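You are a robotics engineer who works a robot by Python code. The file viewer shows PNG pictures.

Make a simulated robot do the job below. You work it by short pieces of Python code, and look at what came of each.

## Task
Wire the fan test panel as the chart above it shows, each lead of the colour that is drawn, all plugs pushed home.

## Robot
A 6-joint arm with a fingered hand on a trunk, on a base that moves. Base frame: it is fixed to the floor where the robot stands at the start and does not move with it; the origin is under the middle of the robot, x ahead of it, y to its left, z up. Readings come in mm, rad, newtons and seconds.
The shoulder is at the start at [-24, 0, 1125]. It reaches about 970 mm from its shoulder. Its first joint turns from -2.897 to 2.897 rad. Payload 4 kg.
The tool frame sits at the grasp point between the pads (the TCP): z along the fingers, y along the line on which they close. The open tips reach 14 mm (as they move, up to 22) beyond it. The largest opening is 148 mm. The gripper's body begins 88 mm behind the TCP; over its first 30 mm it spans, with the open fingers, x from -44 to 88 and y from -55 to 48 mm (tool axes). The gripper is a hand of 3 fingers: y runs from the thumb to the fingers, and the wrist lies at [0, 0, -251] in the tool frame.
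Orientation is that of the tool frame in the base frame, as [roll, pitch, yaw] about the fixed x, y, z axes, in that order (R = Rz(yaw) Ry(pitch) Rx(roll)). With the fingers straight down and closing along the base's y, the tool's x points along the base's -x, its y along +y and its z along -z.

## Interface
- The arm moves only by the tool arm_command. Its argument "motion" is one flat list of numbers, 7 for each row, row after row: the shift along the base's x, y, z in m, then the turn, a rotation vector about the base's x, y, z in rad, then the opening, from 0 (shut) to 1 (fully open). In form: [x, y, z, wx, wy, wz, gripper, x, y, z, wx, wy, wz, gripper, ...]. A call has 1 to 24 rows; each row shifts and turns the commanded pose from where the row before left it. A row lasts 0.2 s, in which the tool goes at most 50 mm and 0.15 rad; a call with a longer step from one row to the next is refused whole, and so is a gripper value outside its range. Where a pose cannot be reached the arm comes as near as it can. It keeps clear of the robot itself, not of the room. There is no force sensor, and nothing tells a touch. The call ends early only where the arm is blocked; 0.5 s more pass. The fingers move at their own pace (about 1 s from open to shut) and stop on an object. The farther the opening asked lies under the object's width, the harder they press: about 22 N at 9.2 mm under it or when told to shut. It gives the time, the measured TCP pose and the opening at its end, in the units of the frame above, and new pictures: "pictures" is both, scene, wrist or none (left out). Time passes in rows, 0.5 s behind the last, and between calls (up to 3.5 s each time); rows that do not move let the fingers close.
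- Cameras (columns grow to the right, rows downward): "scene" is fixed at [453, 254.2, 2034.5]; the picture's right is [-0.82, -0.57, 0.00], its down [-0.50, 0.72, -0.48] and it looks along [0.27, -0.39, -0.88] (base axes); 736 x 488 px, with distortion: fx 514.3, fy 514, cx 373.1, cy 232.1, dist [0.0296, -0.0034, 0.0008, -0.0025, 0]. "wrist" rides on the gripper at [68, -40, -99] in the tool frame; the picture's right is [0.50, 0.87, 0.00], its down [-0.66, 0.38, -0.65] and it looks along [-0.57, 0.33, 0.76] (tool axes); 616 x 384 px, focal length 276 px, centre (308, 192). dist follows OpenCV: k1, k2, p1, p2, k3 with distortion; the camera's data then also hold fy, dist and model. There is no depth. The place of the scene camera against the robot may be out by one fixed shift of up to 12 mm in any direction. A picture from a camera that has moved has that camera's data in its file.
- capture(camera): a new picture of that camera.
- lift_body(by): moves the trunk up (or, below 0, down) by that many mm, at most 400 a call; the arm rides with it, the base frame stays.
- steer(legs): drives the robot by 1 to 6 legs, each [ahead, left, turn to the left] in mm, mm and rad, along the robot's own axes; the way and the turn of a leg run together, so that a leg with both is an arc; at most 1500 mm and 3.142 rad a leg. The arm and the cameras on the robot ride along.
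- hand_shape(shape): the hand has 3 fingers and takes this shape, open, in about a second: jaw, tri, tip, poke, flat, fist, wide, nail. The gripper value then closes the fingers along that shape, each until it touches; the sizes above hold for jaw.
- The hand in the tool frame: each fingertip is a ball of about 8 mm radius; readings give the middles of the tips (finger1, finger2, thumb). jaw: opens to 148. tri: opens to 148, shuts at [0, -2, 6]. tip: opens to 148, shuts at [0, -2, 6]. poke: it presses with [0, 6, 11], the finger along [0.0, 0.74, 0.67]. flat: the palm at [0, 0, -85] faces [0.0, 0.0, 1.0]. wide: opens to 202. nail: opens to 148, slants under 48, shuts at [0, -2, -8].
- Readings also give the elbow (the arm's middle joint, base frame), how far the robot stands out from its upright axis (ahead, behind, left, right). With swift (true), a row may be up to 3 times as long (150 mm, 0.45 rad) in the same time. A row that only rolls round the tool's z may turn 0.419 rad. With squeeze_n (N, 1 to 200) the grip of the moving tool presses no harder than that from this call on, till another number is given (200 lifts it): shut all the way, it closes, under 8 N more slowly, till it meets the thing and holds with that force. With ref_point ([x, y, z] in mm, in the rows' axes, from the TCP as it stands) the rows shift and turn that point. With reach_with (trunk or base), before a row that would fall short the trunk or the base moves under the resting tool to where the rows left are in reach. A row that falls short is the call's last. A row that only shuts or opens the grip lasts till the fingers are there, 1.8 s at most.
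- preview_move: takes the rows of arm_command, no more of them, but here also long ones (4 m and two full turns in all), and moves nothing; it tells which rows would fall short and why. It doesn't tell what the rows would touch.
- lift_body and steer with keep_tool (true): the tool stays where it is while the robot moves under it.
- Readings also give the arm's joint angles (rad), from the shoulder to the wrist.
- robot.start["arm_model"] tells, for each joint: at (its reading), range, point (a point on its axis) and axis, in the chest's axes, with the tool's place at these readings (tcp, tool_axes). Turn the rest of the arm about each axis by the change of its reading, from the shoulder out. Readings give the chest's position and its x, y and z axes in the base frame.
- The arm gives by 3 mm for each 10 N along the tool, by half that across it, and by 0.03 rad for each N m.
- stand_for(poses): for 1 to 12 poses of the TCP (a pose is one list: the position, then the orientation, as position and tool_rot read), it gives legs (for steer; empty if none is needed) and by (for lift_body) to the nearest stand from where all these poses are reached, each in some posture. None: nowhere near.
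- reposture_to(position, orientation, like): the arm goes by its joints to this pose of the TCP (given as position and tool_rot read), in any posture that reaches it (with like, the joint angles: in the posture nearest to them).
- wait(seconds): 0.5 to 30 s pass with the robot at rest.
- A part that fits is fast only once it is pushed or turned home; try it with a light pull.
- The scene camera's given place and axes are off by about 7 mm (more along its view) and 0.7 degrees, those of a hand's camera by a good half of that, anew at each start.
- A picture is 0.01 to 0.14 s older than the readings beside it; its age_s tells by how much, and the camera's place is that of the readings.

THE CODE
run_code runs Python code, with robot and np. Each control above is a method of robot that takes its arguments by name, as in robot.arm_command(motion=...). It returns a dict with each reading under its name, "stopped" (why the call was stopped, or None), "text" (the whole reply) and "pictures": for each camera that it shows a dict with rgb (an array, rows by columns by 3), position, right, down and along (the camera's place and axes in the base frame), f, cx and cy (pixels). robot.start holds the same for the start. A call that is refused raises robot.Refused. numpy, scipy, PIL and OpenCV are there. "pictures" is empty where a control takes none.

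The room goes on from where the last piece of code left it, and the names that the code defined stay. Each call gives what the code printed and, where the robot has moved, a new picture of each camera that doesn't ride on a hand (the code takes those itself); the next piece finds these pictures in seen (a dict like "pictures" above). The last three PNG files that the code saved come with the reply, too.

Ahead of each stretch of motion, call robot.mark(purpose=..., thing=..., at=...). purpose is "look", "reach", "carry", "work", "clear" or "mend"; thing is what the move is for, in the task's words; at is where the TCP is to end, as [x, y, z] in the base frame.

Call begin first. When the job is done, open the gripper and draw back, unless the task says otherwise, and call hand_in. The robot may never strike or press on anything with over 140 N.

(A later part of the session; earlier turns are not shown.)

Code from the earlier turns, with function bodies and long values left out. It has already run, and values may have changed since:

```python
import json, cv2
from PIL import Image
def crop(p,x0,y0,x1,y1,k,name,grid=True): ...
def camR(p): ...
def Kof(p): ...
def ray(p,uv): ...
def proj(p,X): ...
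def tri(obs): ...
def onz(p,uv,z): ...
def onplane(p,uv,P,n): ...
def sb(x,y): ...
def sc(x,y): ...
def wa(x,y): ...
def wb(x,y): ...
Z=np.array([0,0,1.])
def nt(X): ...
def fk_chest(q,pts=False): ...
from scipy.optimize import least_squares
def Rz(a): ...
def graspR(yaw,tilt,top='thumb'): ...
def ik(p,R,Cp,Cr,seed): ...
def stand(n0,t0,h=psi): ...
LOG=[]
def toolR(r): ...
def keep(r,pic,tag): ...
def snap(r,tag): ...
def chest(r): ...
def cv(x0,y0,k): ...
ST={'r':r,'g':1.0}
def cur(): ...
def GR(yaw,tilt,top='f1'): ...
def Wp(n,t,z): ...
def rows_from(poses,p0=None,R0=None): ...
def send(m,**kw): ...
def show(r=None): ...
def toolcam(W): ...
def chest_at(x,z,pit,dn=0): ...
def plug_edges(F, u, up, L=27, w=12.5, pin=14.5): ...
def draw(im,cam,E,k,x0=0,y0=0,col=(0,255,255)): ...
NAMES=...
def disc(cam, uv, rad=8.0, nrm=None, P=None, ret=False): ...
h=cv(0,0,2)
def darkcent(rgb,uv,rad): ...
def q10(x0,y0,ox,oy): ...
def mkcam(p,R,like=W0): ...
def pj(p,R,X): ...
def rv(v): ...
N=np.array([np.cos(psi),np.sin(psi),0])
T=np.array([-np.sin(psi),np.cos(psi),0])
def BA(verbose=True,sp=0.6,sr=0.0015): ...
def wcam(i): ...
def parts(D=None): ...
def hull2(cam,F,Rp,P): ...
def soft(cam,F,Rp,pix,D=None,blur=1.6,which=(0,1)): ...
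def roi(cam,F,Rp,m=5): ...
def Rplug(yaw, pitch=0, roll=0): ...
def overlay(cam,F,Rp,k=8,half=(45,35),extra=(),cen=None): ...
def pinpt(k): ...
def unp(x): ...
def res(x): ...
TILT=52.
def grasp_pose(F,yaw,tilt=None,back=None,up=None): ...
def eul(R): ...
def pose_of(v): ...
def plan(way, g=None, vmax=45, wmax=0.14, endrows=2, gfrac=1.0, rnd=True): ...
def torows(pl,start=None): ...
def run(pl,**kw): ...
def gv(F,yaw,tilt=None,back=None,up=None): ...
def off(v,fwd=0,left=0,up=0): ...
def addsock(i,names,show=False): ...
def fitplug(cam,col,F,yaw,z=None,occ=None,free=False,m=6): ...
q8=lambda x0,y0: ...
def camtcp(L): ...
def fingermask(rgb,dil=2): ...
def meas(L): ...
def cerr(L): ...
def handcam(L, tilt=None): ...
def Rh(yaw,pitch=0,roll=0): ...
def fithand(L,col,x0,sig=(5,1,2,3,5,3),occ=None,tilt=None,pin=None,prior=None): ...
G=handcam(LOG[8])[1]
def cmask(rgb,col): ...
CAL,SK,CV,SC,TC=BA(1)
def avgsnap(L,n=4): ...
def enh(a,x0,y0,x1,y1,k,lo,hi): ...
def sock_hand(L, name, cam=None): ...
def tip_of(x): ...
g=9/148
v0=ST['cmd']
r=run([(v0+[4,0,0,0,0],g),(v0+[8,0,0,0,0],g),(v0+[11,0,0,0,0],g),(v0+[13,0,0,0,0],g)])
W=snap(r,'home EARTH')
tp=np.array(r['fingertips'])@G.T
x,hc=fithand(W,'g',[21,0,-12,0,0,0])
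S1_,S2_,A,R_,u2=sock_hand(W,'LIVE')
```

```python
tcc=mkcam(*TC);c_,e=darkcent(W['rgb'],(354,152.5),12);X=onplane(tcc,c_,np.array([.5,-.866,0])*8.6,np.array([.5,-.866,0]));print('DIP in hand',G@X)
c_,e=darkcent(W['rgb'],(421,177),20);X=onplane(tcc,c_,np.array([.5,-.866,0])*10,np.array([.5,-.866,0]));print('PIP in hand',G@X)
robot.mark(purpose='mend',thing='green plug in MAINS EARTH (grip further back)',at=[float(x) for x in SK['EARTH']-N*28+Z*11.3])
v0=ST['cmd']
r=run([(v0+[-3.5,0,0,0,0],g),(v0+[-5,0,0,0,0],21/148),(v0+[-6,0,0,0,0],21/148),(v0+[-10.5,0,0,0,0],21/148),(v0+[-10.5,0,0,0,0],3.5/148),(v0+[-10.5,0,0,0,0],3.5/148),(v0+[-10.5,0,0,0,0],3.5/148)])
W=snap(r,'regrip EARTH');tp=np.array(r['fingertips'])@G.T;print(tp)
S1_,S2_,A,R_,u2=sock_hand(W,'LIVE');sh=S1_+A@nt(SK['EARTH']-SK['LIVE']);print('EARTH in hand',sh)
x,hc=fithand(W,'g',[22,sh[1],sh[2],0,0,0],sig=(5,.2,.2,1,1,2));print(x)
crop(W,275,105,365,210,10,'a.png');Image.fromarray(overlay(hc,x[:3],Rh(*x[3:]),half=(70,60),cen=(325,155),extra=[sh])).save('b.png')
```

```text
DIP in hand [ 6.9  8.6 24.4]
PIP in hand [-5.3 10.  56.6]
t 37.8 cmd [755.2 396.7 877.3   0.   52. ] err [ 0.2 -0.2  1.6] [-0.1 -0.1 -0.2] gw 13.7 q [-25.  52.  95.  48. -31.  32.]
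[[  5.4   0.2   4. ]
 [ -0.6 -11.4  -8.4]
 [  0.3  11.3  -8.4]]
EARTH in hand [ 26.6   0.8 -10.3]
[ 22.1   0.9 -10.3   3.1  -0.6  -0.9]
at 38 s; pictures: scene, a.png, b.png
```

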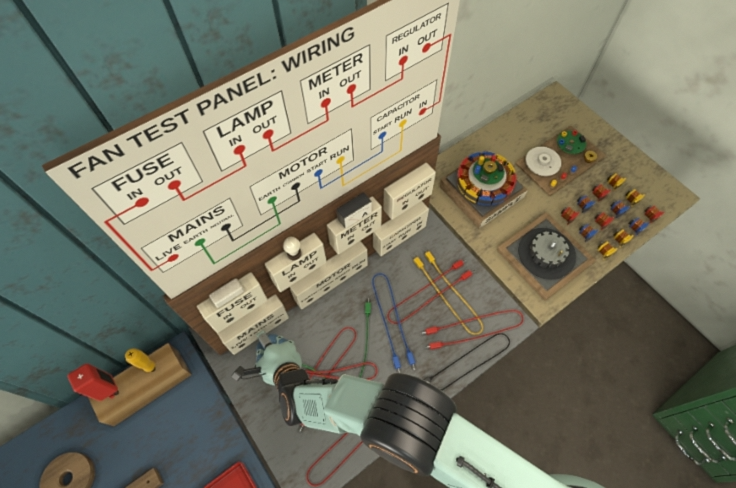

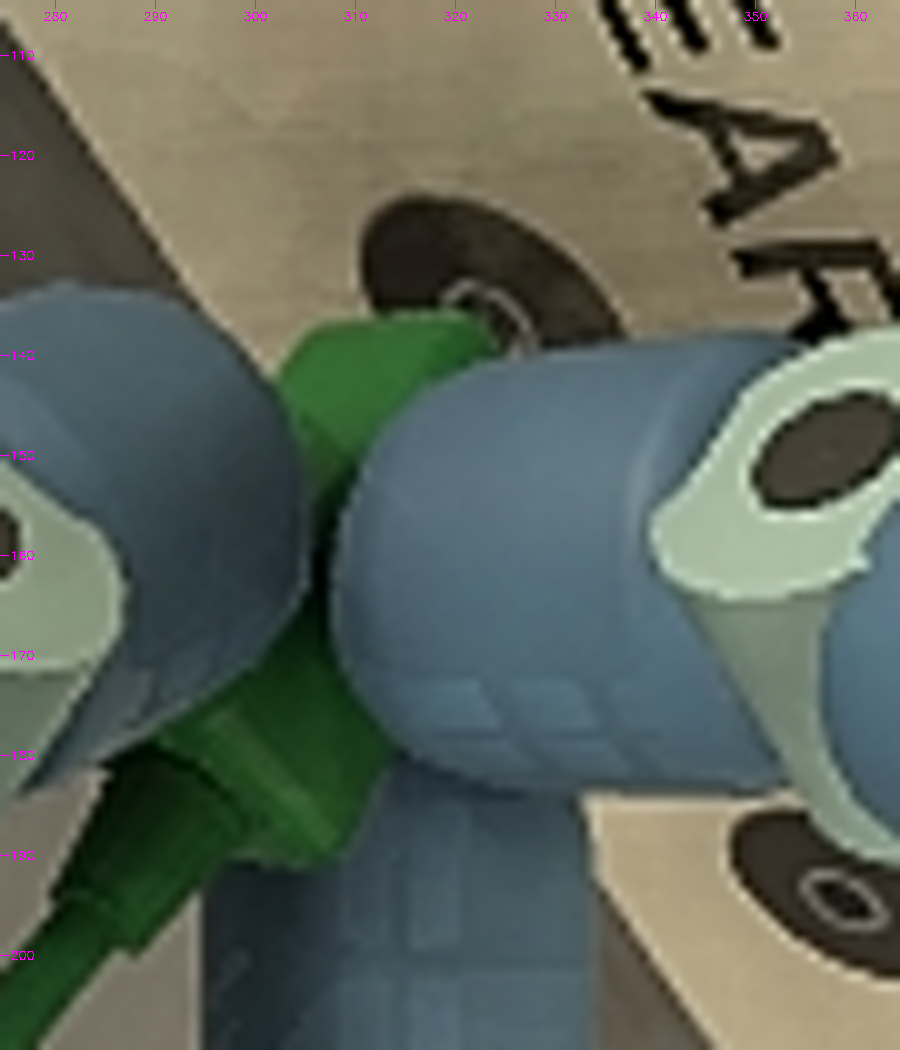

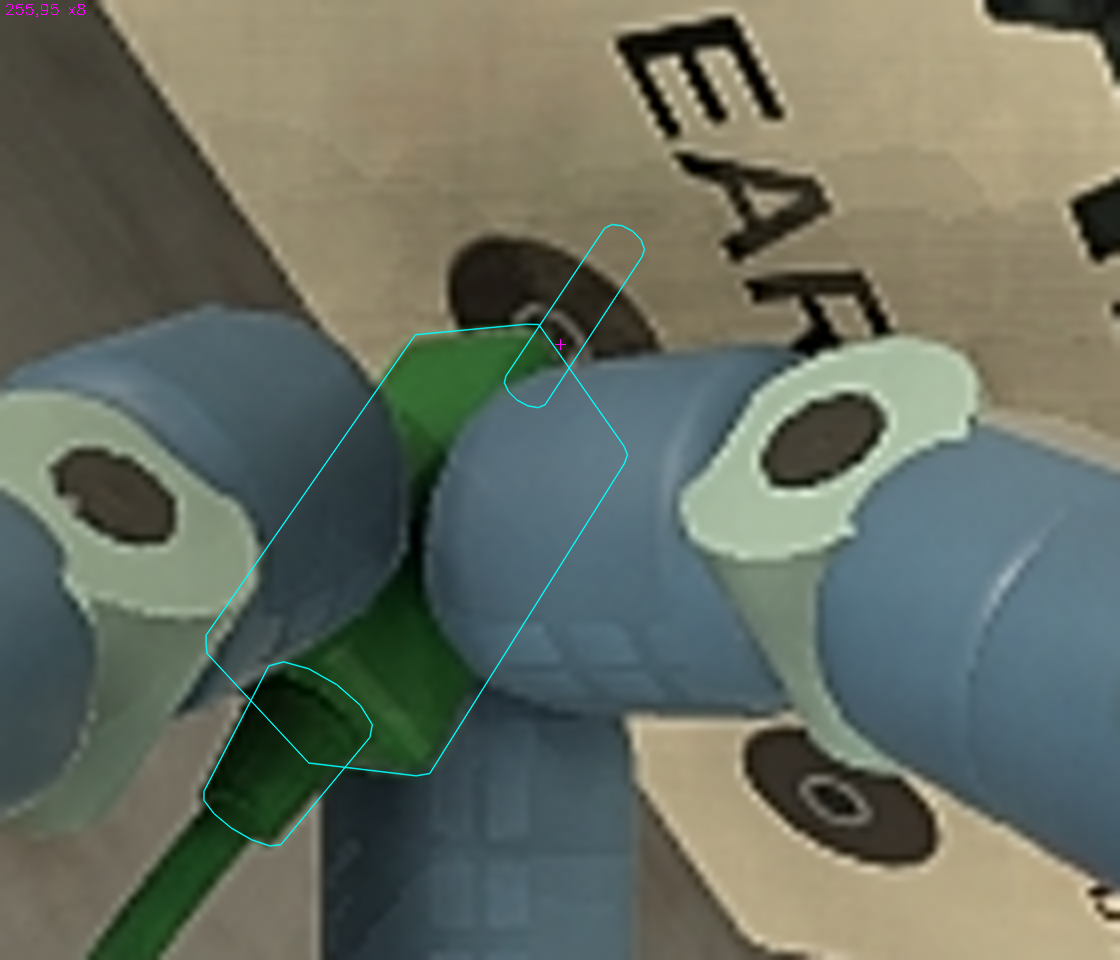

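```python
robot.mark(purpose='work',thing='push green plug home in MAINS EARTH',at=[float(x) for x in SK['EARTH']-N*22+Z*11])
v0=ST['cmd'];g=3.5/148
r=run([(v0+[3,0,0,0,0],g),(v0+[6,0,0,0,0],g),(v0+[9,0,0,0,0],g)])
W=snap(r,'push2 EARTH');tp=np.array(r['fingertips'])@G.T;print(tp)
S1_,S2_,A,R_,u2=sock_hand(W,'LIVE');sh=S1_+A@nt(SK['EARTH']-SK['LIVE']);print('EARTH in hand',sh)
x,hc=fithand(W,'g',[21,sh[1],sh[2],0,0,0],sig=(5,.2,.2,1,1,2));print(x)
crop(W,275,105,365,210,10,'a.png');Image.fromarray(overlay(hc,x[:3],Rh(*x[3:]),half=(70,60),cen=(325,155),extra=[sh])).save('b.png')
```

```text
t 38.8 cmd [764.2 396.7 877.3   0.   52. ] err [-4.3  0.5  2.8] [-0.1  0.1  0.1] gw 13.7 q [-25.  52.  94.  49. -30.  31.]
[[  5.   -0.2   3.1]
 [  0.  -11.2  -8.4]
 [  0.3  11.3  -8.4]]
EARTH in hand [ 25.    0.3 -12.2]
[ 21.3   0.3 -12.2   4.3  -0.3  -3. ]
at 39 s; pictures: scene, a.png, b.png
```

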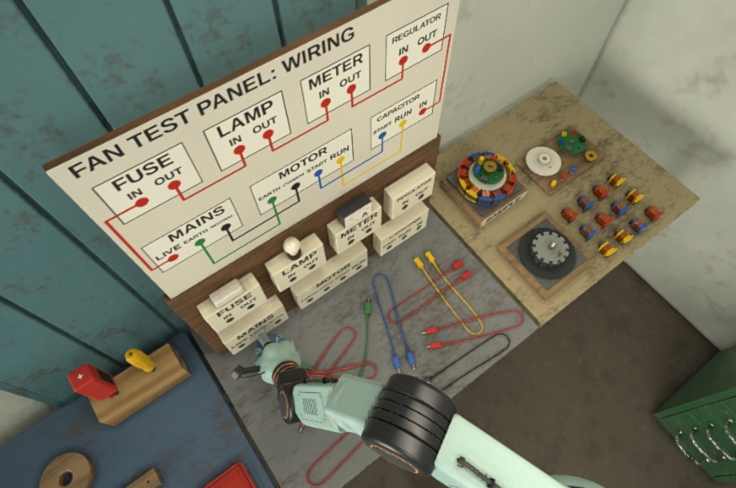

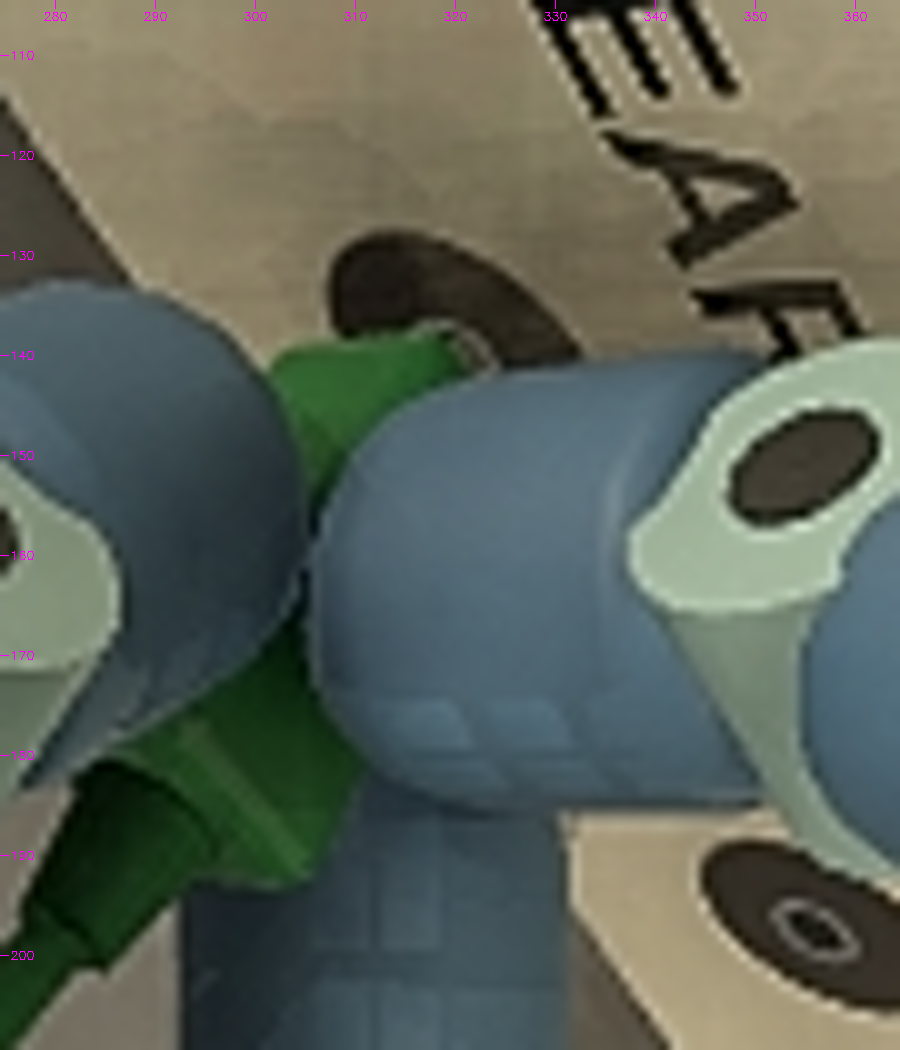

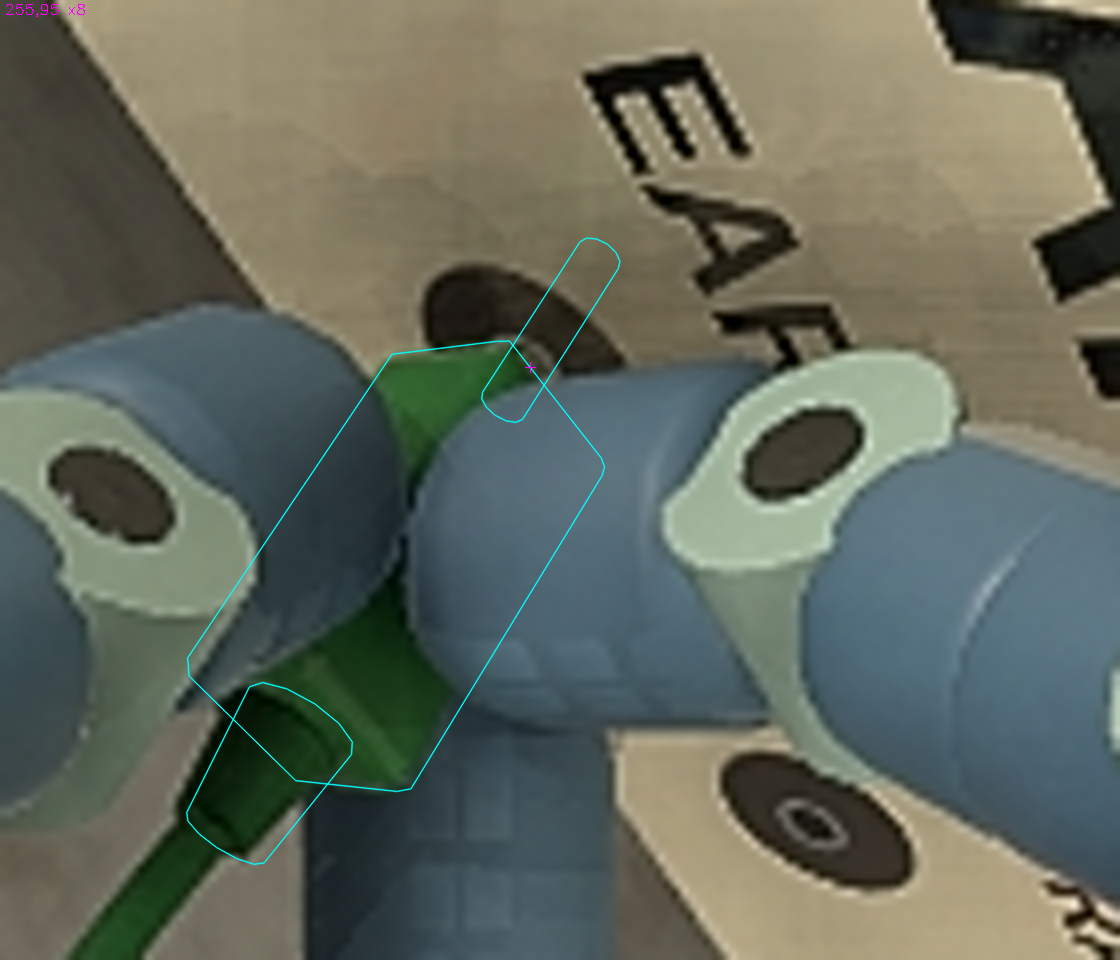

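```python
print(ST['r']['text'])
def disc_edges(cam,name):
    # sub-pixel edge points of a socket's disc where dark disc meets light face
    g=cam['rgb'].astype(np.float32);gray=g.mean(2);an=np.arange(48)*np.pi/24;rr=np.arange(5.0,12.01,0.125);out=[]
    X=SK[name]+rr[None,:,None]*(np.cos(an)[:,None,None]*T+np.sin(an)[:,None,None]*Z)
    if ((SK[name]-cam['position'])@cam['R'])[2]<40: return np.zeros((0,2))
    q=pj(cam['position'],cam['R'],X).astype(np.float32);pr=cv2.remap(g,q[...,0],q[...,1],cv2.INTER_LINEAR,borderValue=0);p=pr.mean(2)
    for k in range(48):
        if q[k].min()<1 or q[k,:,0].max()>614 or q[k,:,1].max()>382: continue
        lo=np.median(p[k,:8]);hi=np.median(p[k,-8:]);o=pr[k,-8:].mean(0);i_=pr[k,:8].mean(0)
        if hi<lo*1.7+10 or not(1.12<o[0]/(o[2]+1)<1.7 and 0.8<o[1]/o[0]<1.0) or i_[0]<i_[2]-2 or abs(i_[1]-i_[0])>0.3*i_[0]+4 or lo>0.5*hi+5: continue
        mid=(lo+hi)/2;j=np.where((p[k,:-1]<mid)&(p[k,1:]>=mid))[0]
        if len(j)!=1: continue
        j=j[0];a=(mid-p[k,j])/(p[k,j+1]-p[k,j]);out.append(q[k,j]*(1-a)+q[k,j+1]*a)
    return np.array(out).reshape(-1,2)
def locate(L,verbose=False,maxd=330):
    cam=wcam(L);p0,R0=cam['position'].copy(),cam['R'].copy();x=np.zeros(6)
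    for it in range(2):
        E={k:disc_edges(cam,k) for k in NAMES if np.linalg.norm(SK[k]-p0)<maxd};E={k:e for k,e in E.items() if len(e)>=14}
        if not E: cam['used']={};return cam
        def f(x):
            p,R=p0+x[:3],rv(x[3:]/1000)@R0;o=[]
            for k,e in E.items():
                d=np.c_[(e-[308,192])/276.1,np.ones(len(e))]@R.T;X=p+d*(((SK[k]-p)@N)/(d@N))[:,None]
                o.append((np.linalg.norm(X-SK[k],axis=1)-8.5)/(0.3*np.linalg.norm(SK[k]-p)/140)*min(1,np.sqrt(20/len(e))))
            return np.r_[np.concatenate(o),x[:3]/1.2,x[3:]/2.0]
        x=least_squares(f,x,loss='soft_l1').x
        c2=mkcam(p0+x[:3],rv(x[3:]/1000)@R0);c2['R']=rv(x[3:]/1000)@R0;c2['rgb']=cam['rgb'];cam=c2
    cam['used']={k:len(e) for k,e in E.items()}
    if verbose: print('  locate',cam['used'],nt(x[:3]),x[3:])
    return cam
def tcp_from(cam): R=cam['R']@TC[1].T;return cam['position']-R@TC[0],R
def occ_front(rgb):
    m=fingermask(rgb,0);yy,xx=np.mgrid[:384,:616]
    return m
for i in range(15,len(LOG)):
    cam=locate(LOG[i],True);p,R=tcp_from(cam);print(i,LOG[i]['tag'],'tcp by vision',nt(p),'read',nt(LOG[i]['tp']))
t=[]
for i in (18,19,20):
    cam=locate(LOG[i]);t.append(overlay(cam,SK['EARTH']-N*4.3,Rplug(0),k=8,half=(36,50),cen=(303,165),extra=[SK['EARTH']]))
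Image.fromarray(np.hstack(t)).save('a.png')
sc_=robot.capture(camera='scene')['pictures']['scene'];crop(sc_,215,305,305,385,12,'b.png')
```

```text
t: 38.8
position: [848.5, 123.7, 880.1]
tool_rot: [2.571, -0.749, 0.419]
grip_width: 13.7
shape: jaw
fingertips: [[4.7, 2.9, 2.0], [-11.3, 6.4, 5.2], [0.1, -13.0, 5.4]]
joint angles: [-0.435, 0.915, 0.0, 1.644, 0.848, -0.532, 0.538]
elbow: [469.8, 153.1, 1320.1]
joints allow a turn about the tool's z of: [2.443, -3.491]
trunk travel left (down, up): [-300.0, 17.0]
robot x, y, heading: [151.8, 114.4, -0.303]
stands out: [682.0, 260.0, 359.0, 260.0]
chest position: [102.1, 126.0, 1154.6]
chest axes: [[0.9488, -0.2998, -0.0991], [0.3013, 0.9535, 0.0001], [0.0945, -0.03, 0.9951]]
  locate {'LIVE': 45, 'EARTH': 48, 'MEARTH': 25} [-0.1 -0.  -0.6] [-0.1  0.  -0.5]
15 pre EARTH 2 tcp by vision [734.1 395.6 882.1] read [733.5 396.1 881.4]
  locate {'LIVE': 48, 'EARTH': 36, 'MEARTH': 33, 'MCOM': 19} [-0.2  0.5  0.2] [ 0.7 -0.7  0.1]
16 mouth EARTH tcp by vision [746.3 395.  880.1] read [747.  395.7 879. ]
  locate {'LIVE': 48, 'EARTH': 29, 'NEU': 25, 'MEARTH': 38, 'MCOM': 24} [-1.  -0.6  0.7] [-1.  -0.2  0.1]
17 in EARTH tcp by vision [752.  396.  879.1] read [751.9 397.2 878.9]
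  locate {'LIVE': 48, 'EARTH': 19, 'NEU': 48, 'MEARTH': 48, 'MCOM': 30} [-0.2  0.3  0.7] [-0.8  0.2  0.7]
18 home EARTH tcp by vision [762.2 396.2 879.8] read [761.9 397.4 878.7]
  locate {'LIVE': 48, 'EARTH': 23, 'NEU': 32, 'MEARTH': 44, 'MCOM': 27} [-1.   0.3  0. ] [-0.3 -0.   0.4]
19 regrip EARTH tcp by vision [756.1 395.6 879.5] read [755.4 396.6 878.9]
  locate {'LIVE': 48, 'EARTH': 22, 'NEU': 38, 'MEARTH': 48, 'MCOM': 30} [-0.2 -1.1  1.1] [-0.1 -0.5  0.6]
20 push2 EARTH tcp by vision [758.5 395.9 880.6] read [759.9 397.2 880.1]
at 39 s; pictures: a.png, b.png
```

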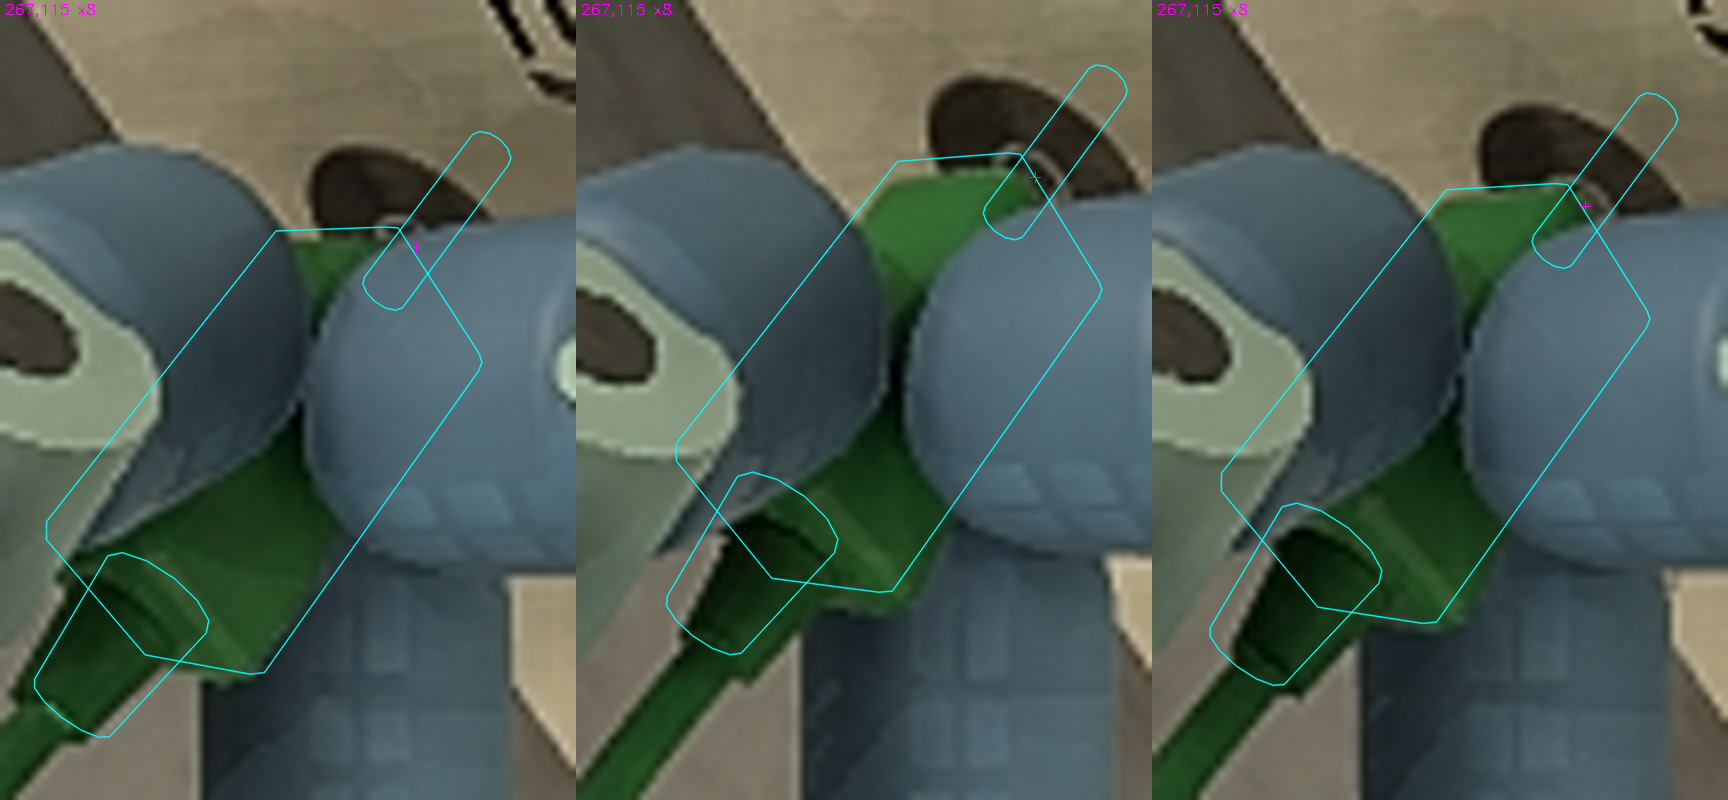

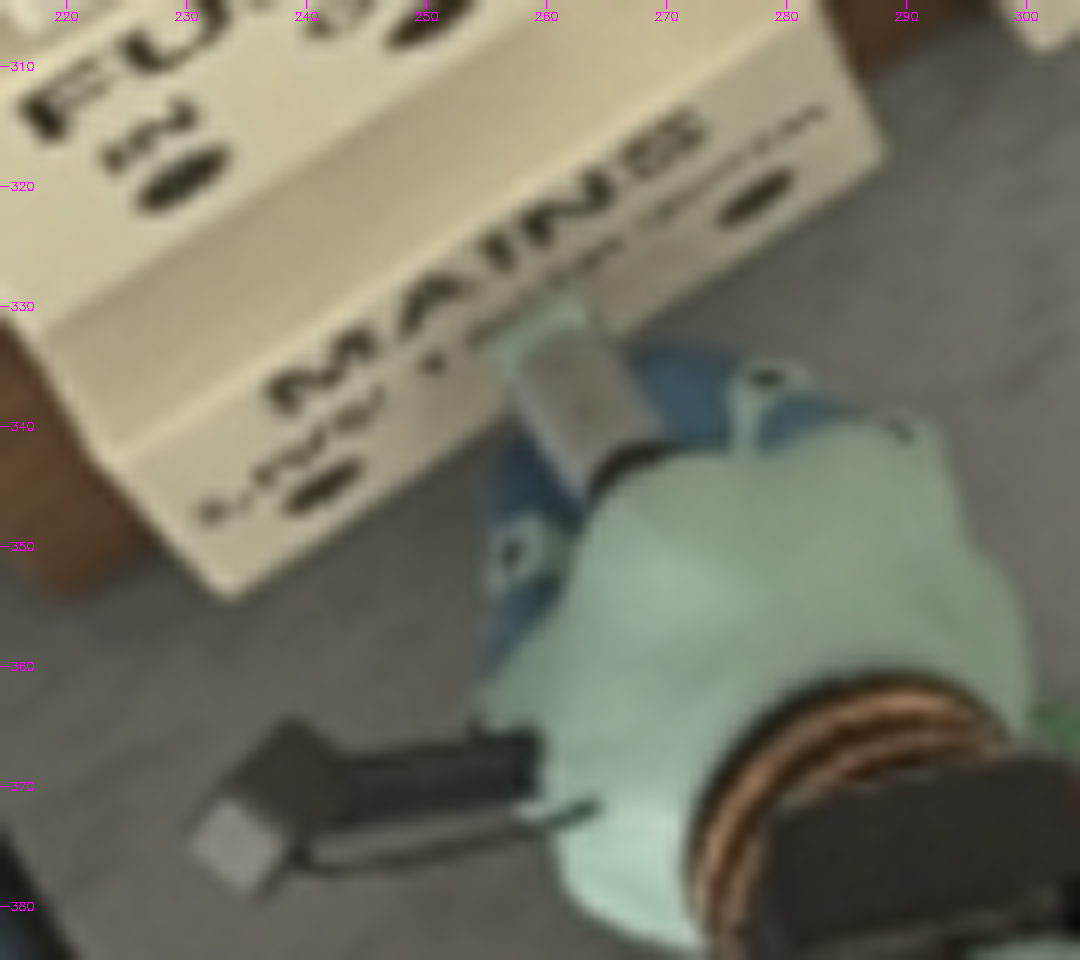

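```python
def occ_front(L,col=None):
    rgb=L['rgb'];a=cv2.GaussianBlur(rgb,(0,0),0.7).astype(np.float32);R,G_,B=a[...,0],a[...,1],a[...,2];S=(R+G_+B)/3+5
    m=(((B-R)/S>0.02)&((G_-R)>0.3*(B-R))&((B-G_)/S>-0.12)).astype(np.uint8)
    m=cv2.morphologyEx(m,cv2.MORPH_OPEN,np.ones((3,3),np.uint8))
    c1=pj(*TC,L['tips'][0]);yy,xx=np.mgrid[:384,:616];ct=pj(*TC,L['tips'][2])
    near1=np.hypot(xx-c1[0],yy-c1[1])<24.5
    f2=(xx>286)&(xx<340)&(yy>165)&~near1&(np.hypot(xx-ct[0],yy-ct[1])>26)&~((xx>c1[0])&(yy<c1[1]+25))
    m[f2]=0
    return cv2.dilate(m,cv2.getStructuringElement(cv2.MORPH_ELLIPSE,(5,5)))
def fit_in(L,name,col,gap0=4,cam=None,occ=None):
    cam=cam or locate(L);M=cmask(cam['rgb'],col);occ=occ_front(L) if occ is None else occ;x=np.array([gap0,0,0,0.,0,0])
    def P(x):
        R=Rplug(*x[1:4]);return SK[name]+N*3+T*x[4]+Z*x[5]-R[:,0]*(3+x[0]),R
    for it in range(3):
        pix=roi(cam,*P(x),6 if it<2 else 4);pix=pix[occ[pix[:,1],pix[:,0]]==0];mm=M[pix[:,1],pix[:,0]];bl=[4,2.2,1.6][it]
        o=least_squares(lambda x:np.r_[soft(cam,*P(x),pix,blur=bl)-mm,x[1:4]*0.03,x[4:]*2],x+1e-3,loss='soft_l1',f_scale=0.4,max_nfev=30);x=o.x
    J=o.jac;sd=np.sqrt(np.diag(np.linalg.inv(J.T@J)))*0.25
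    return x,sd,cam,P(x)
t=[]
for i in (17,18,19,20):
    x,sd,cam,P_=fit_in(LOG[i],'EARTH','g',gap0=10 if i==17 else 5);print(i,'gap,yaw,pitch,roll',x,sd)
    im=overlay(cam,*P_,k=7,half=(32,46),cen=(303,165),extra=[SK['EARTH']]);t.append(im)
o=occ_front(LOG[20]);im=LOG[20]['rgb'].copy();im[o>0]//=3;crop(im,265,115,345,215,6,'b.png')
Image.fromarray(np.hstack(t)).save('a.png')
```

```text
17 gap,yaw,pitch,roll [12.7 -2.2 -4.2  5.   0.2  0. ] [0.3 0.6 0.8 0.9 0.1 0.1]
18 gap,yaw,pitch,roll [  5.    2.4   3.5 -14.1   0.    0. ] [0.1 0.6 0.7 0.7 0.1 0.1]
19 gap,yaw,pitch,roll [ 5.7  1.8 -3.  -0.   0.4  0.2] [0.3 0.7 0.9 1.  0.1 0.2]
20 gap,yaw,pitch,roll [ 4.   3.8 -0.3 -4.1  0.4  0.1] [0.2 0.6 0.9 0.9 0.1 0.1]
at 39 s; pictures: b.png, a.png
```

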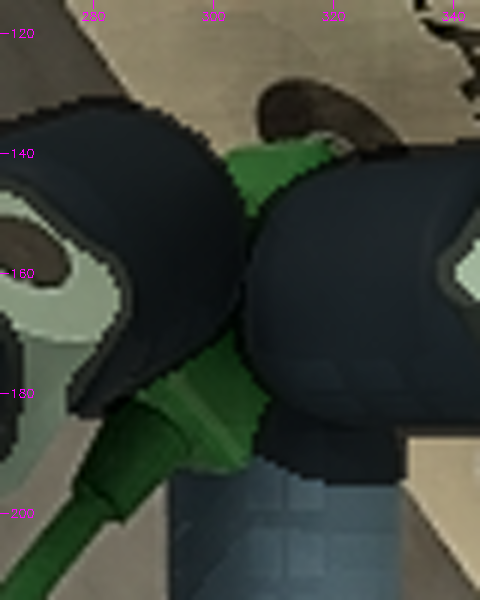

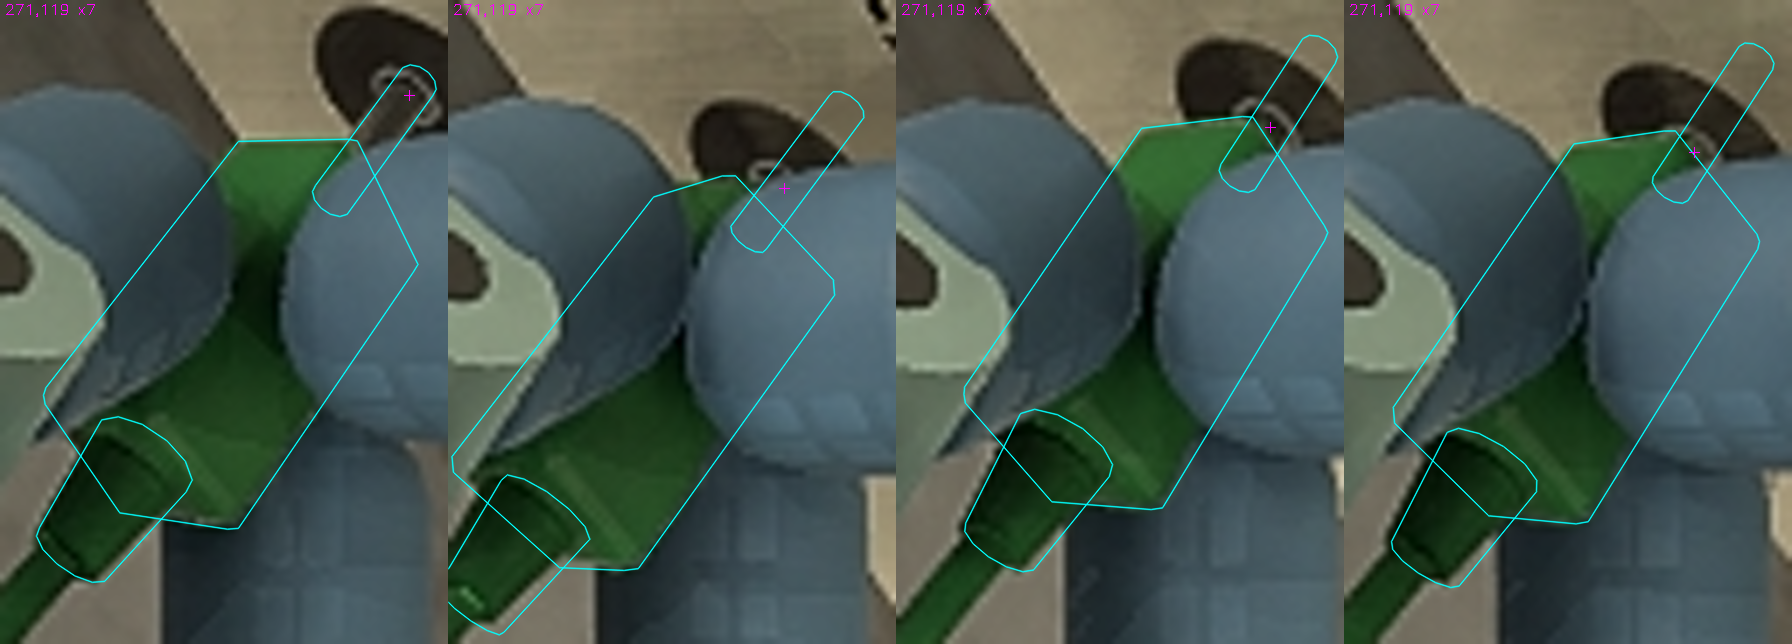

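```python
v0=ST['cmd']
def insp(name,col,tag,gap0=4):
    W=snap(ST['r'],tag);tp=np.array(ST['r']['fingertips'])@G.T
    x,sd,cam,P_=fit_in(W,name,col,gap0);p=nt(tcp_from(cam)[0]);print('tips',tp.ravel(),'\n tcp-socket',p-nt(SK[name]),'defl',p-ST['cmd'][:3],'gap,yaw,pitch,roll',x[:4])
    Image.fromarray(np.hstack([overlay(cam,*P_,k=8,half=(45,55),cen=(315,160),extra=[SK[name]]),cv2.resize(W['rgb'][105:215,270:360],None,fx=8,fy=8,interpolation=cv2.INTER_CUBIC)])).save('a.png');return W
r=run([(v0+[0,0.6,-1.2,0,0],g),(v0+[0,1.2,-2.4,0,0],g)]);W=insp('EARTH','g','wiggle')
```

```text
t 39.7 cmd [764.2 397.9 874.9   0.   52. ] err [-3.9 -0.1  3.5] [-0.2 -0.1 -0.3] gw 13.7 q [-25.  53.  94.  49. -31.  31.]
tips [  5.   -0.2   3.1   0.  -11.2  -8.4   0.3  11.3  -8.4] 
 tcp-socket [-22.7   0.3  11.5] defl [-3.2 -1.5  4.7] gap,yaw,pitch,roll [ 0.9  3.5  2.8 -3.3]
at 40 s; pictures: scene, a.png
```

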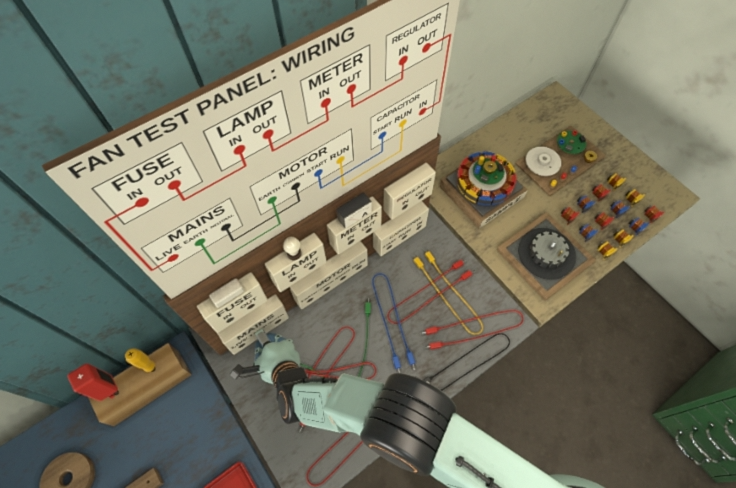

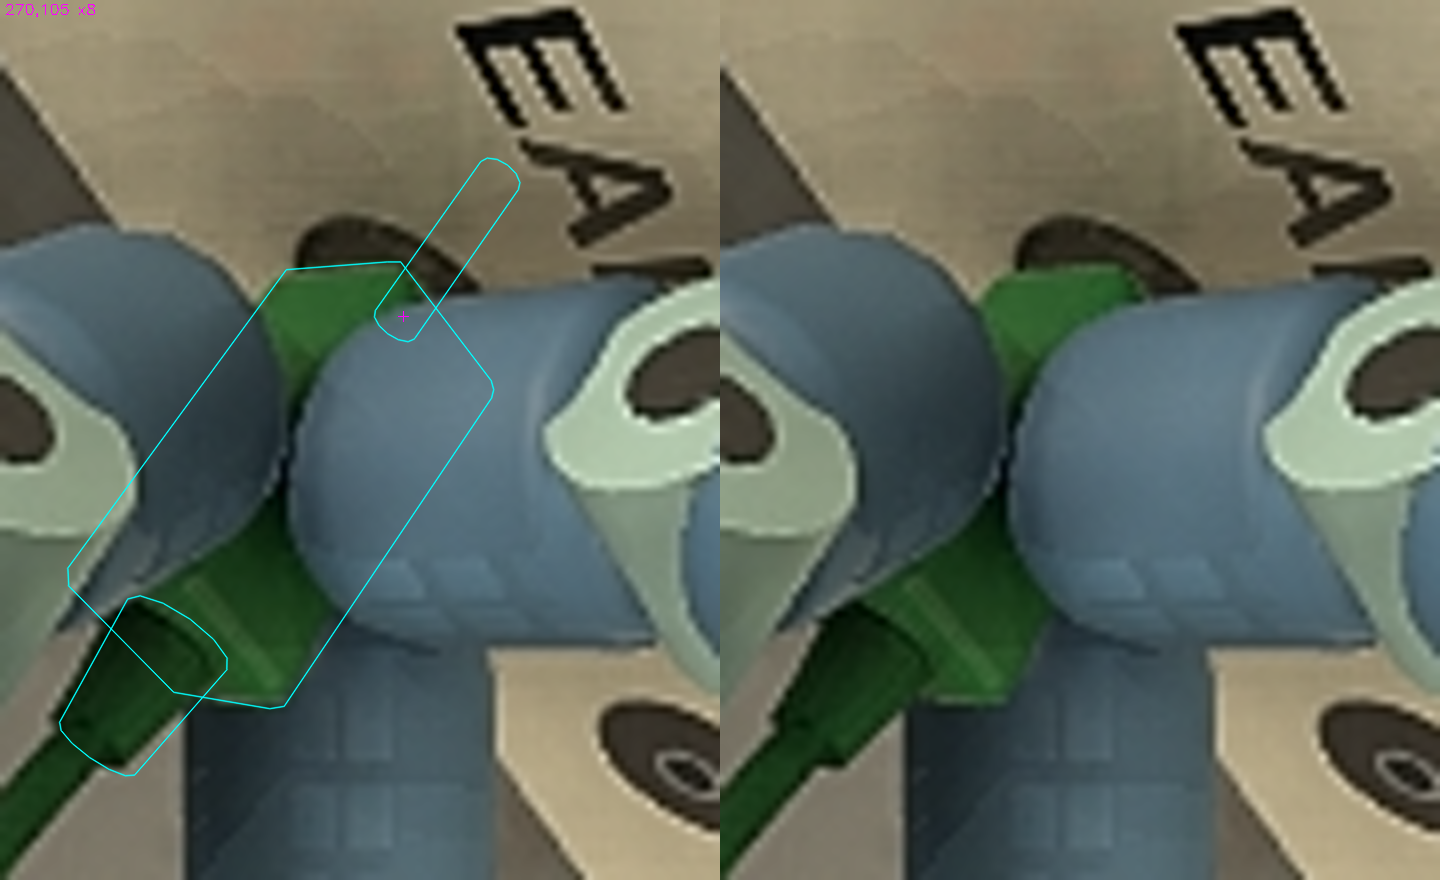

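```python
v0=ST['cmd']
r=run([(v0+[1.5,0,0,0,0],g),(v0+[3,0,0,0,0],g)]);W=insp('EARTH','g','push3',1)
```

```text
t 40.4 cmd [767.2 397.9 874.9   0.   52. ] err [-4.  -0.9  4.3] [-0.2 -0.1 -0.3] gw 13.8 q [-25.  53.  93.  49. -30.  30.]
tips [  5.   -0.2   3.1  -1.1 -11.1  -8.6   0.3  11.3  -8.4] 
 tcp-socket [-21.    0.5  11.3] defl [-4.6 -1.3  4.6] gap,yaw,pitch,roll [-1.1  2.9  1.3 30.3]
at 40 s; pictures: scene, a.png
```

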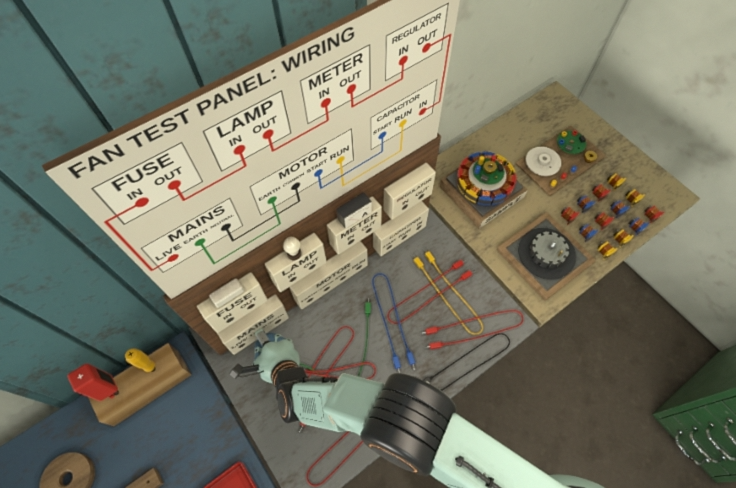

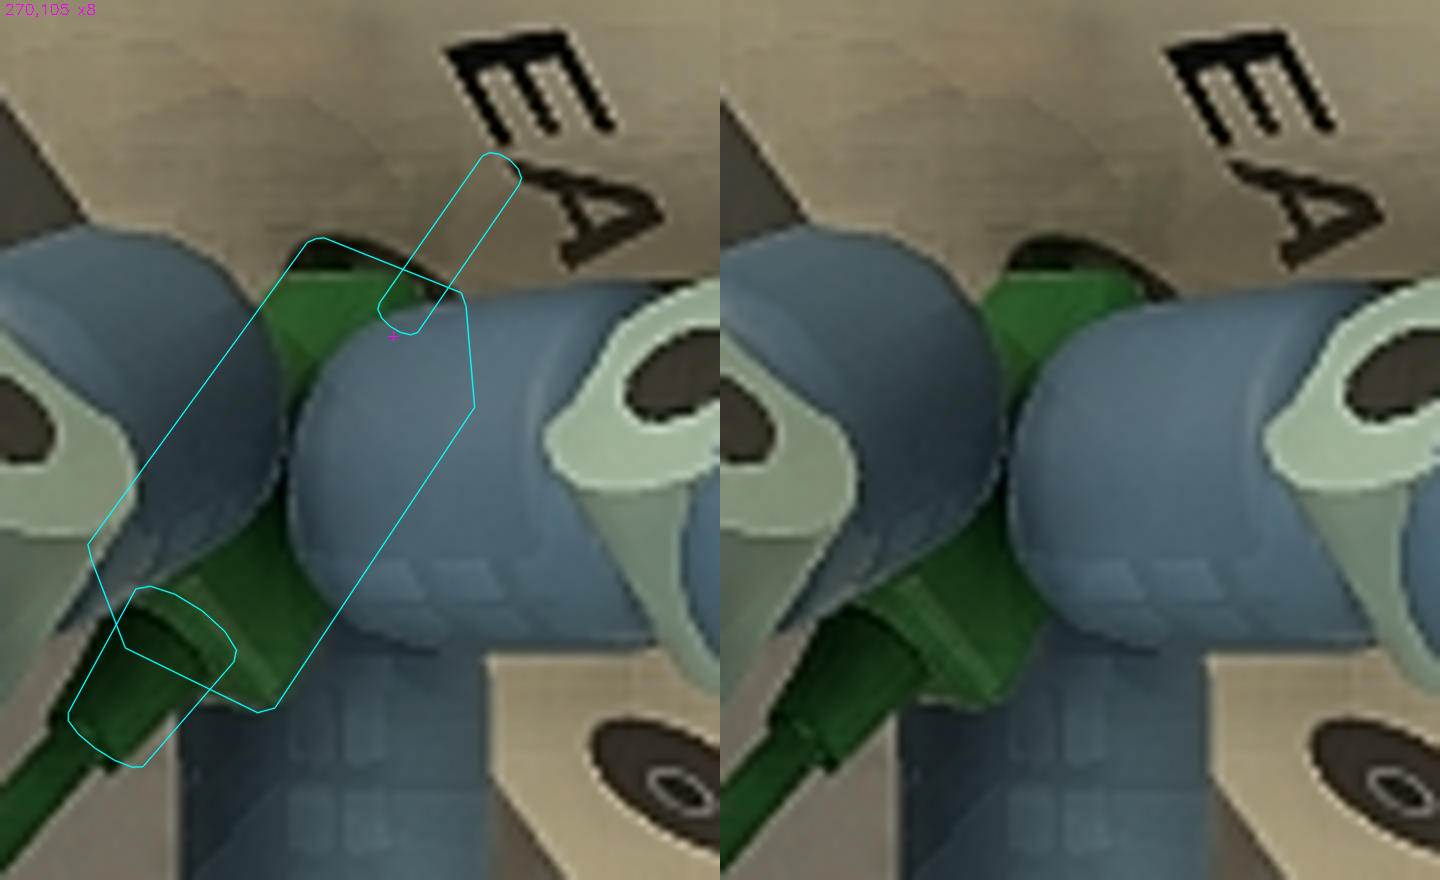

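```python
def homeview(L,name,gap=0,k=8):
    cam=locate(L);return overlay(cam,SK[name]-N*gap,Rplug(0),k=k,half=(40,52),cen=(308,162),extra=[SK[name]]),nt(tcp_from(cam)[0])-nt(SK[name])
a,pa=homeview(LOG[-1],'EARTH')
robot.mark(purpose='work',thing='light pull on green plug in MAINS EARTH',at=[float(x) for x in Wp(761,397,879)])
r=run([([762.5,397.1,877.2,0,TILT],g),([760.3,397.1,877.7,0,TILT],g)]);W=snap(r,'pull');b,pb=homeview(W,'EARTH');print(pa,pb)
Image.fromarray(np.hstack([a,b])).save('a.png')
```

```text
t 41.2 cmd [760.3 397.1 877.7   0.   52. ] err [1.3 0.2 0.7] [-0.2 -0.1 -0.2] gw 13.7 q [-25.  53.  94.  48. -31.  31.]
[-21.    0.5  11.3] [-22.    0.1  11.9]
at 41 s; pictures: scene, a.png
```

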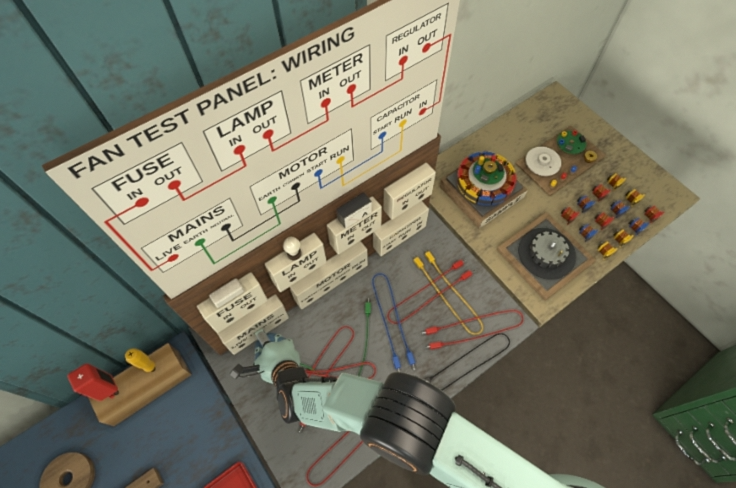

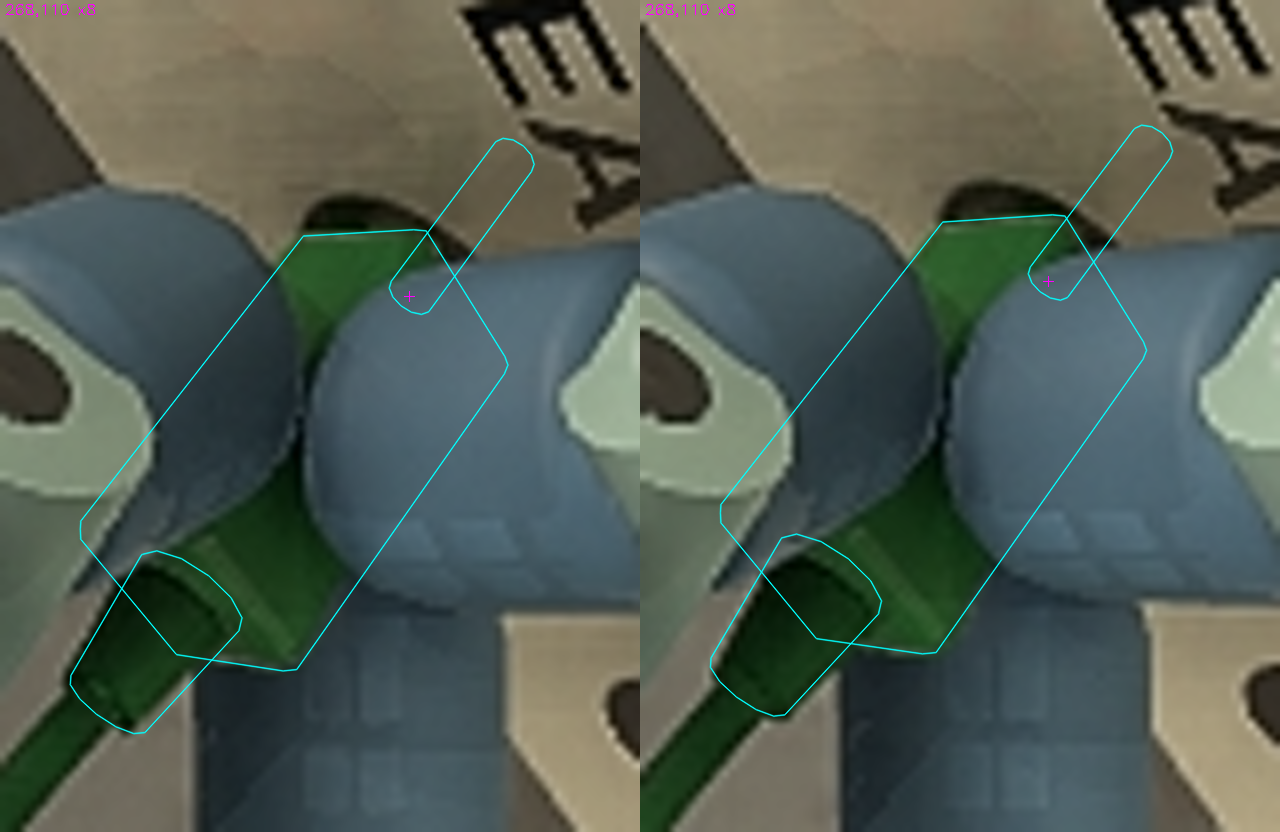

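```python
ZP=806.5
def scam():
    c=dict(SC);c['rgb']=robot.capture(camera='scene')['pictures']['scene']['rgb'];return c
F2=onz(wcam(6),h(662,290),809);F2,y2,*_=fitplug(wcam(6),'g',F2,-44,occ=fingermask(LOG[6]['rgb']));print(nt(F2),y2,_)
sc_=scam();print(proj(sc_,F2-Rplug(y2)[:,0]*14));crop(sc_,230,270,440,470,5,'c.png')
UP=12.0;BACK=22.5
def release_rows():
    v=ST['cmd'];return [(v+[0.5,0,0,0,0],19/148),(v+[-4,0,4,0,0],21/148),(v+[-13,0,14,0,0],25/148)]
def chain(first,way,**kw):
    c0,g0=ST['cmd'].copy(),ST['g'];ST['cmd'],ST['g']=np.array(first[-1][0]),first[-1][1]
    try: rest=plan(way,**kw)
    finally: ST['cmd'],ST['g']=c0,g0
    return first+rest
vg=gv(F2,y2);vh=off(vg,-14,10,30)
robot.mark(purpose='clear',thing='green plug in MAINS EARTH',at=[float(x) for x in Wp(747,397,892)])
run(release_rows());W=snap(ST['r'],'released EARTH');a,_=homeview(W,'EARTH');Image.fromarray(a).save('a.png')
robot.mark(purpose='reach',thing='green lead, second plug',at=[float(x) for x in Wp(*vg[:3])])
r=run(plan([[705,385,915,-3,TILT],[680,220,890,-35,TILT],vh],g=25/148));W=snap(r,'hover g2')
cam=locate(W,True);F,y,*_=fitplug(cam,'g',F2,y2,occ=fingermask(cam['rgb']));print(nt(F),y,_)
Image.fromarray(np.hstack([overlay(cam,F,Rplug(y),k=7,half=(55,55))])).save('b.png')
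```

```text
[714.4 143.  806.5] -43.68981174238804 [np.float64(0.0), np.float64(0.0), np.float64(0.09732150775832868)]
[365.1 308.7]
t 42.7 cmd [747.3 397.1 891.7   0.   52. ] err [-0.1  0.8  0.6] [-0.1  0.1 -0.1] gw 23.6 q [-26.  50.  97.  49. -31.  31.]
t 44.7 cmd [694.9 175.5 848.5 -43.7  52. ] err [-0.2  0.6  1.7] [ 0.1 -0.1 -0.3] gw 25.1 q [-17.  53. 102.  79. -47.  34.]
  locate {'MRUN': 48, 'CSTART': 48, 'CRUN': 48} [-0.2  1.8  1.1] [-2.4  0.6  0.3]
[713.7 138.1 806.5] -37.43457219029808 [np.float64(0.0), np.float64(0.0), np.float64(0.1036368201326738)]
at 45 s; pictures: scene, c.png, a.png, b.png
```

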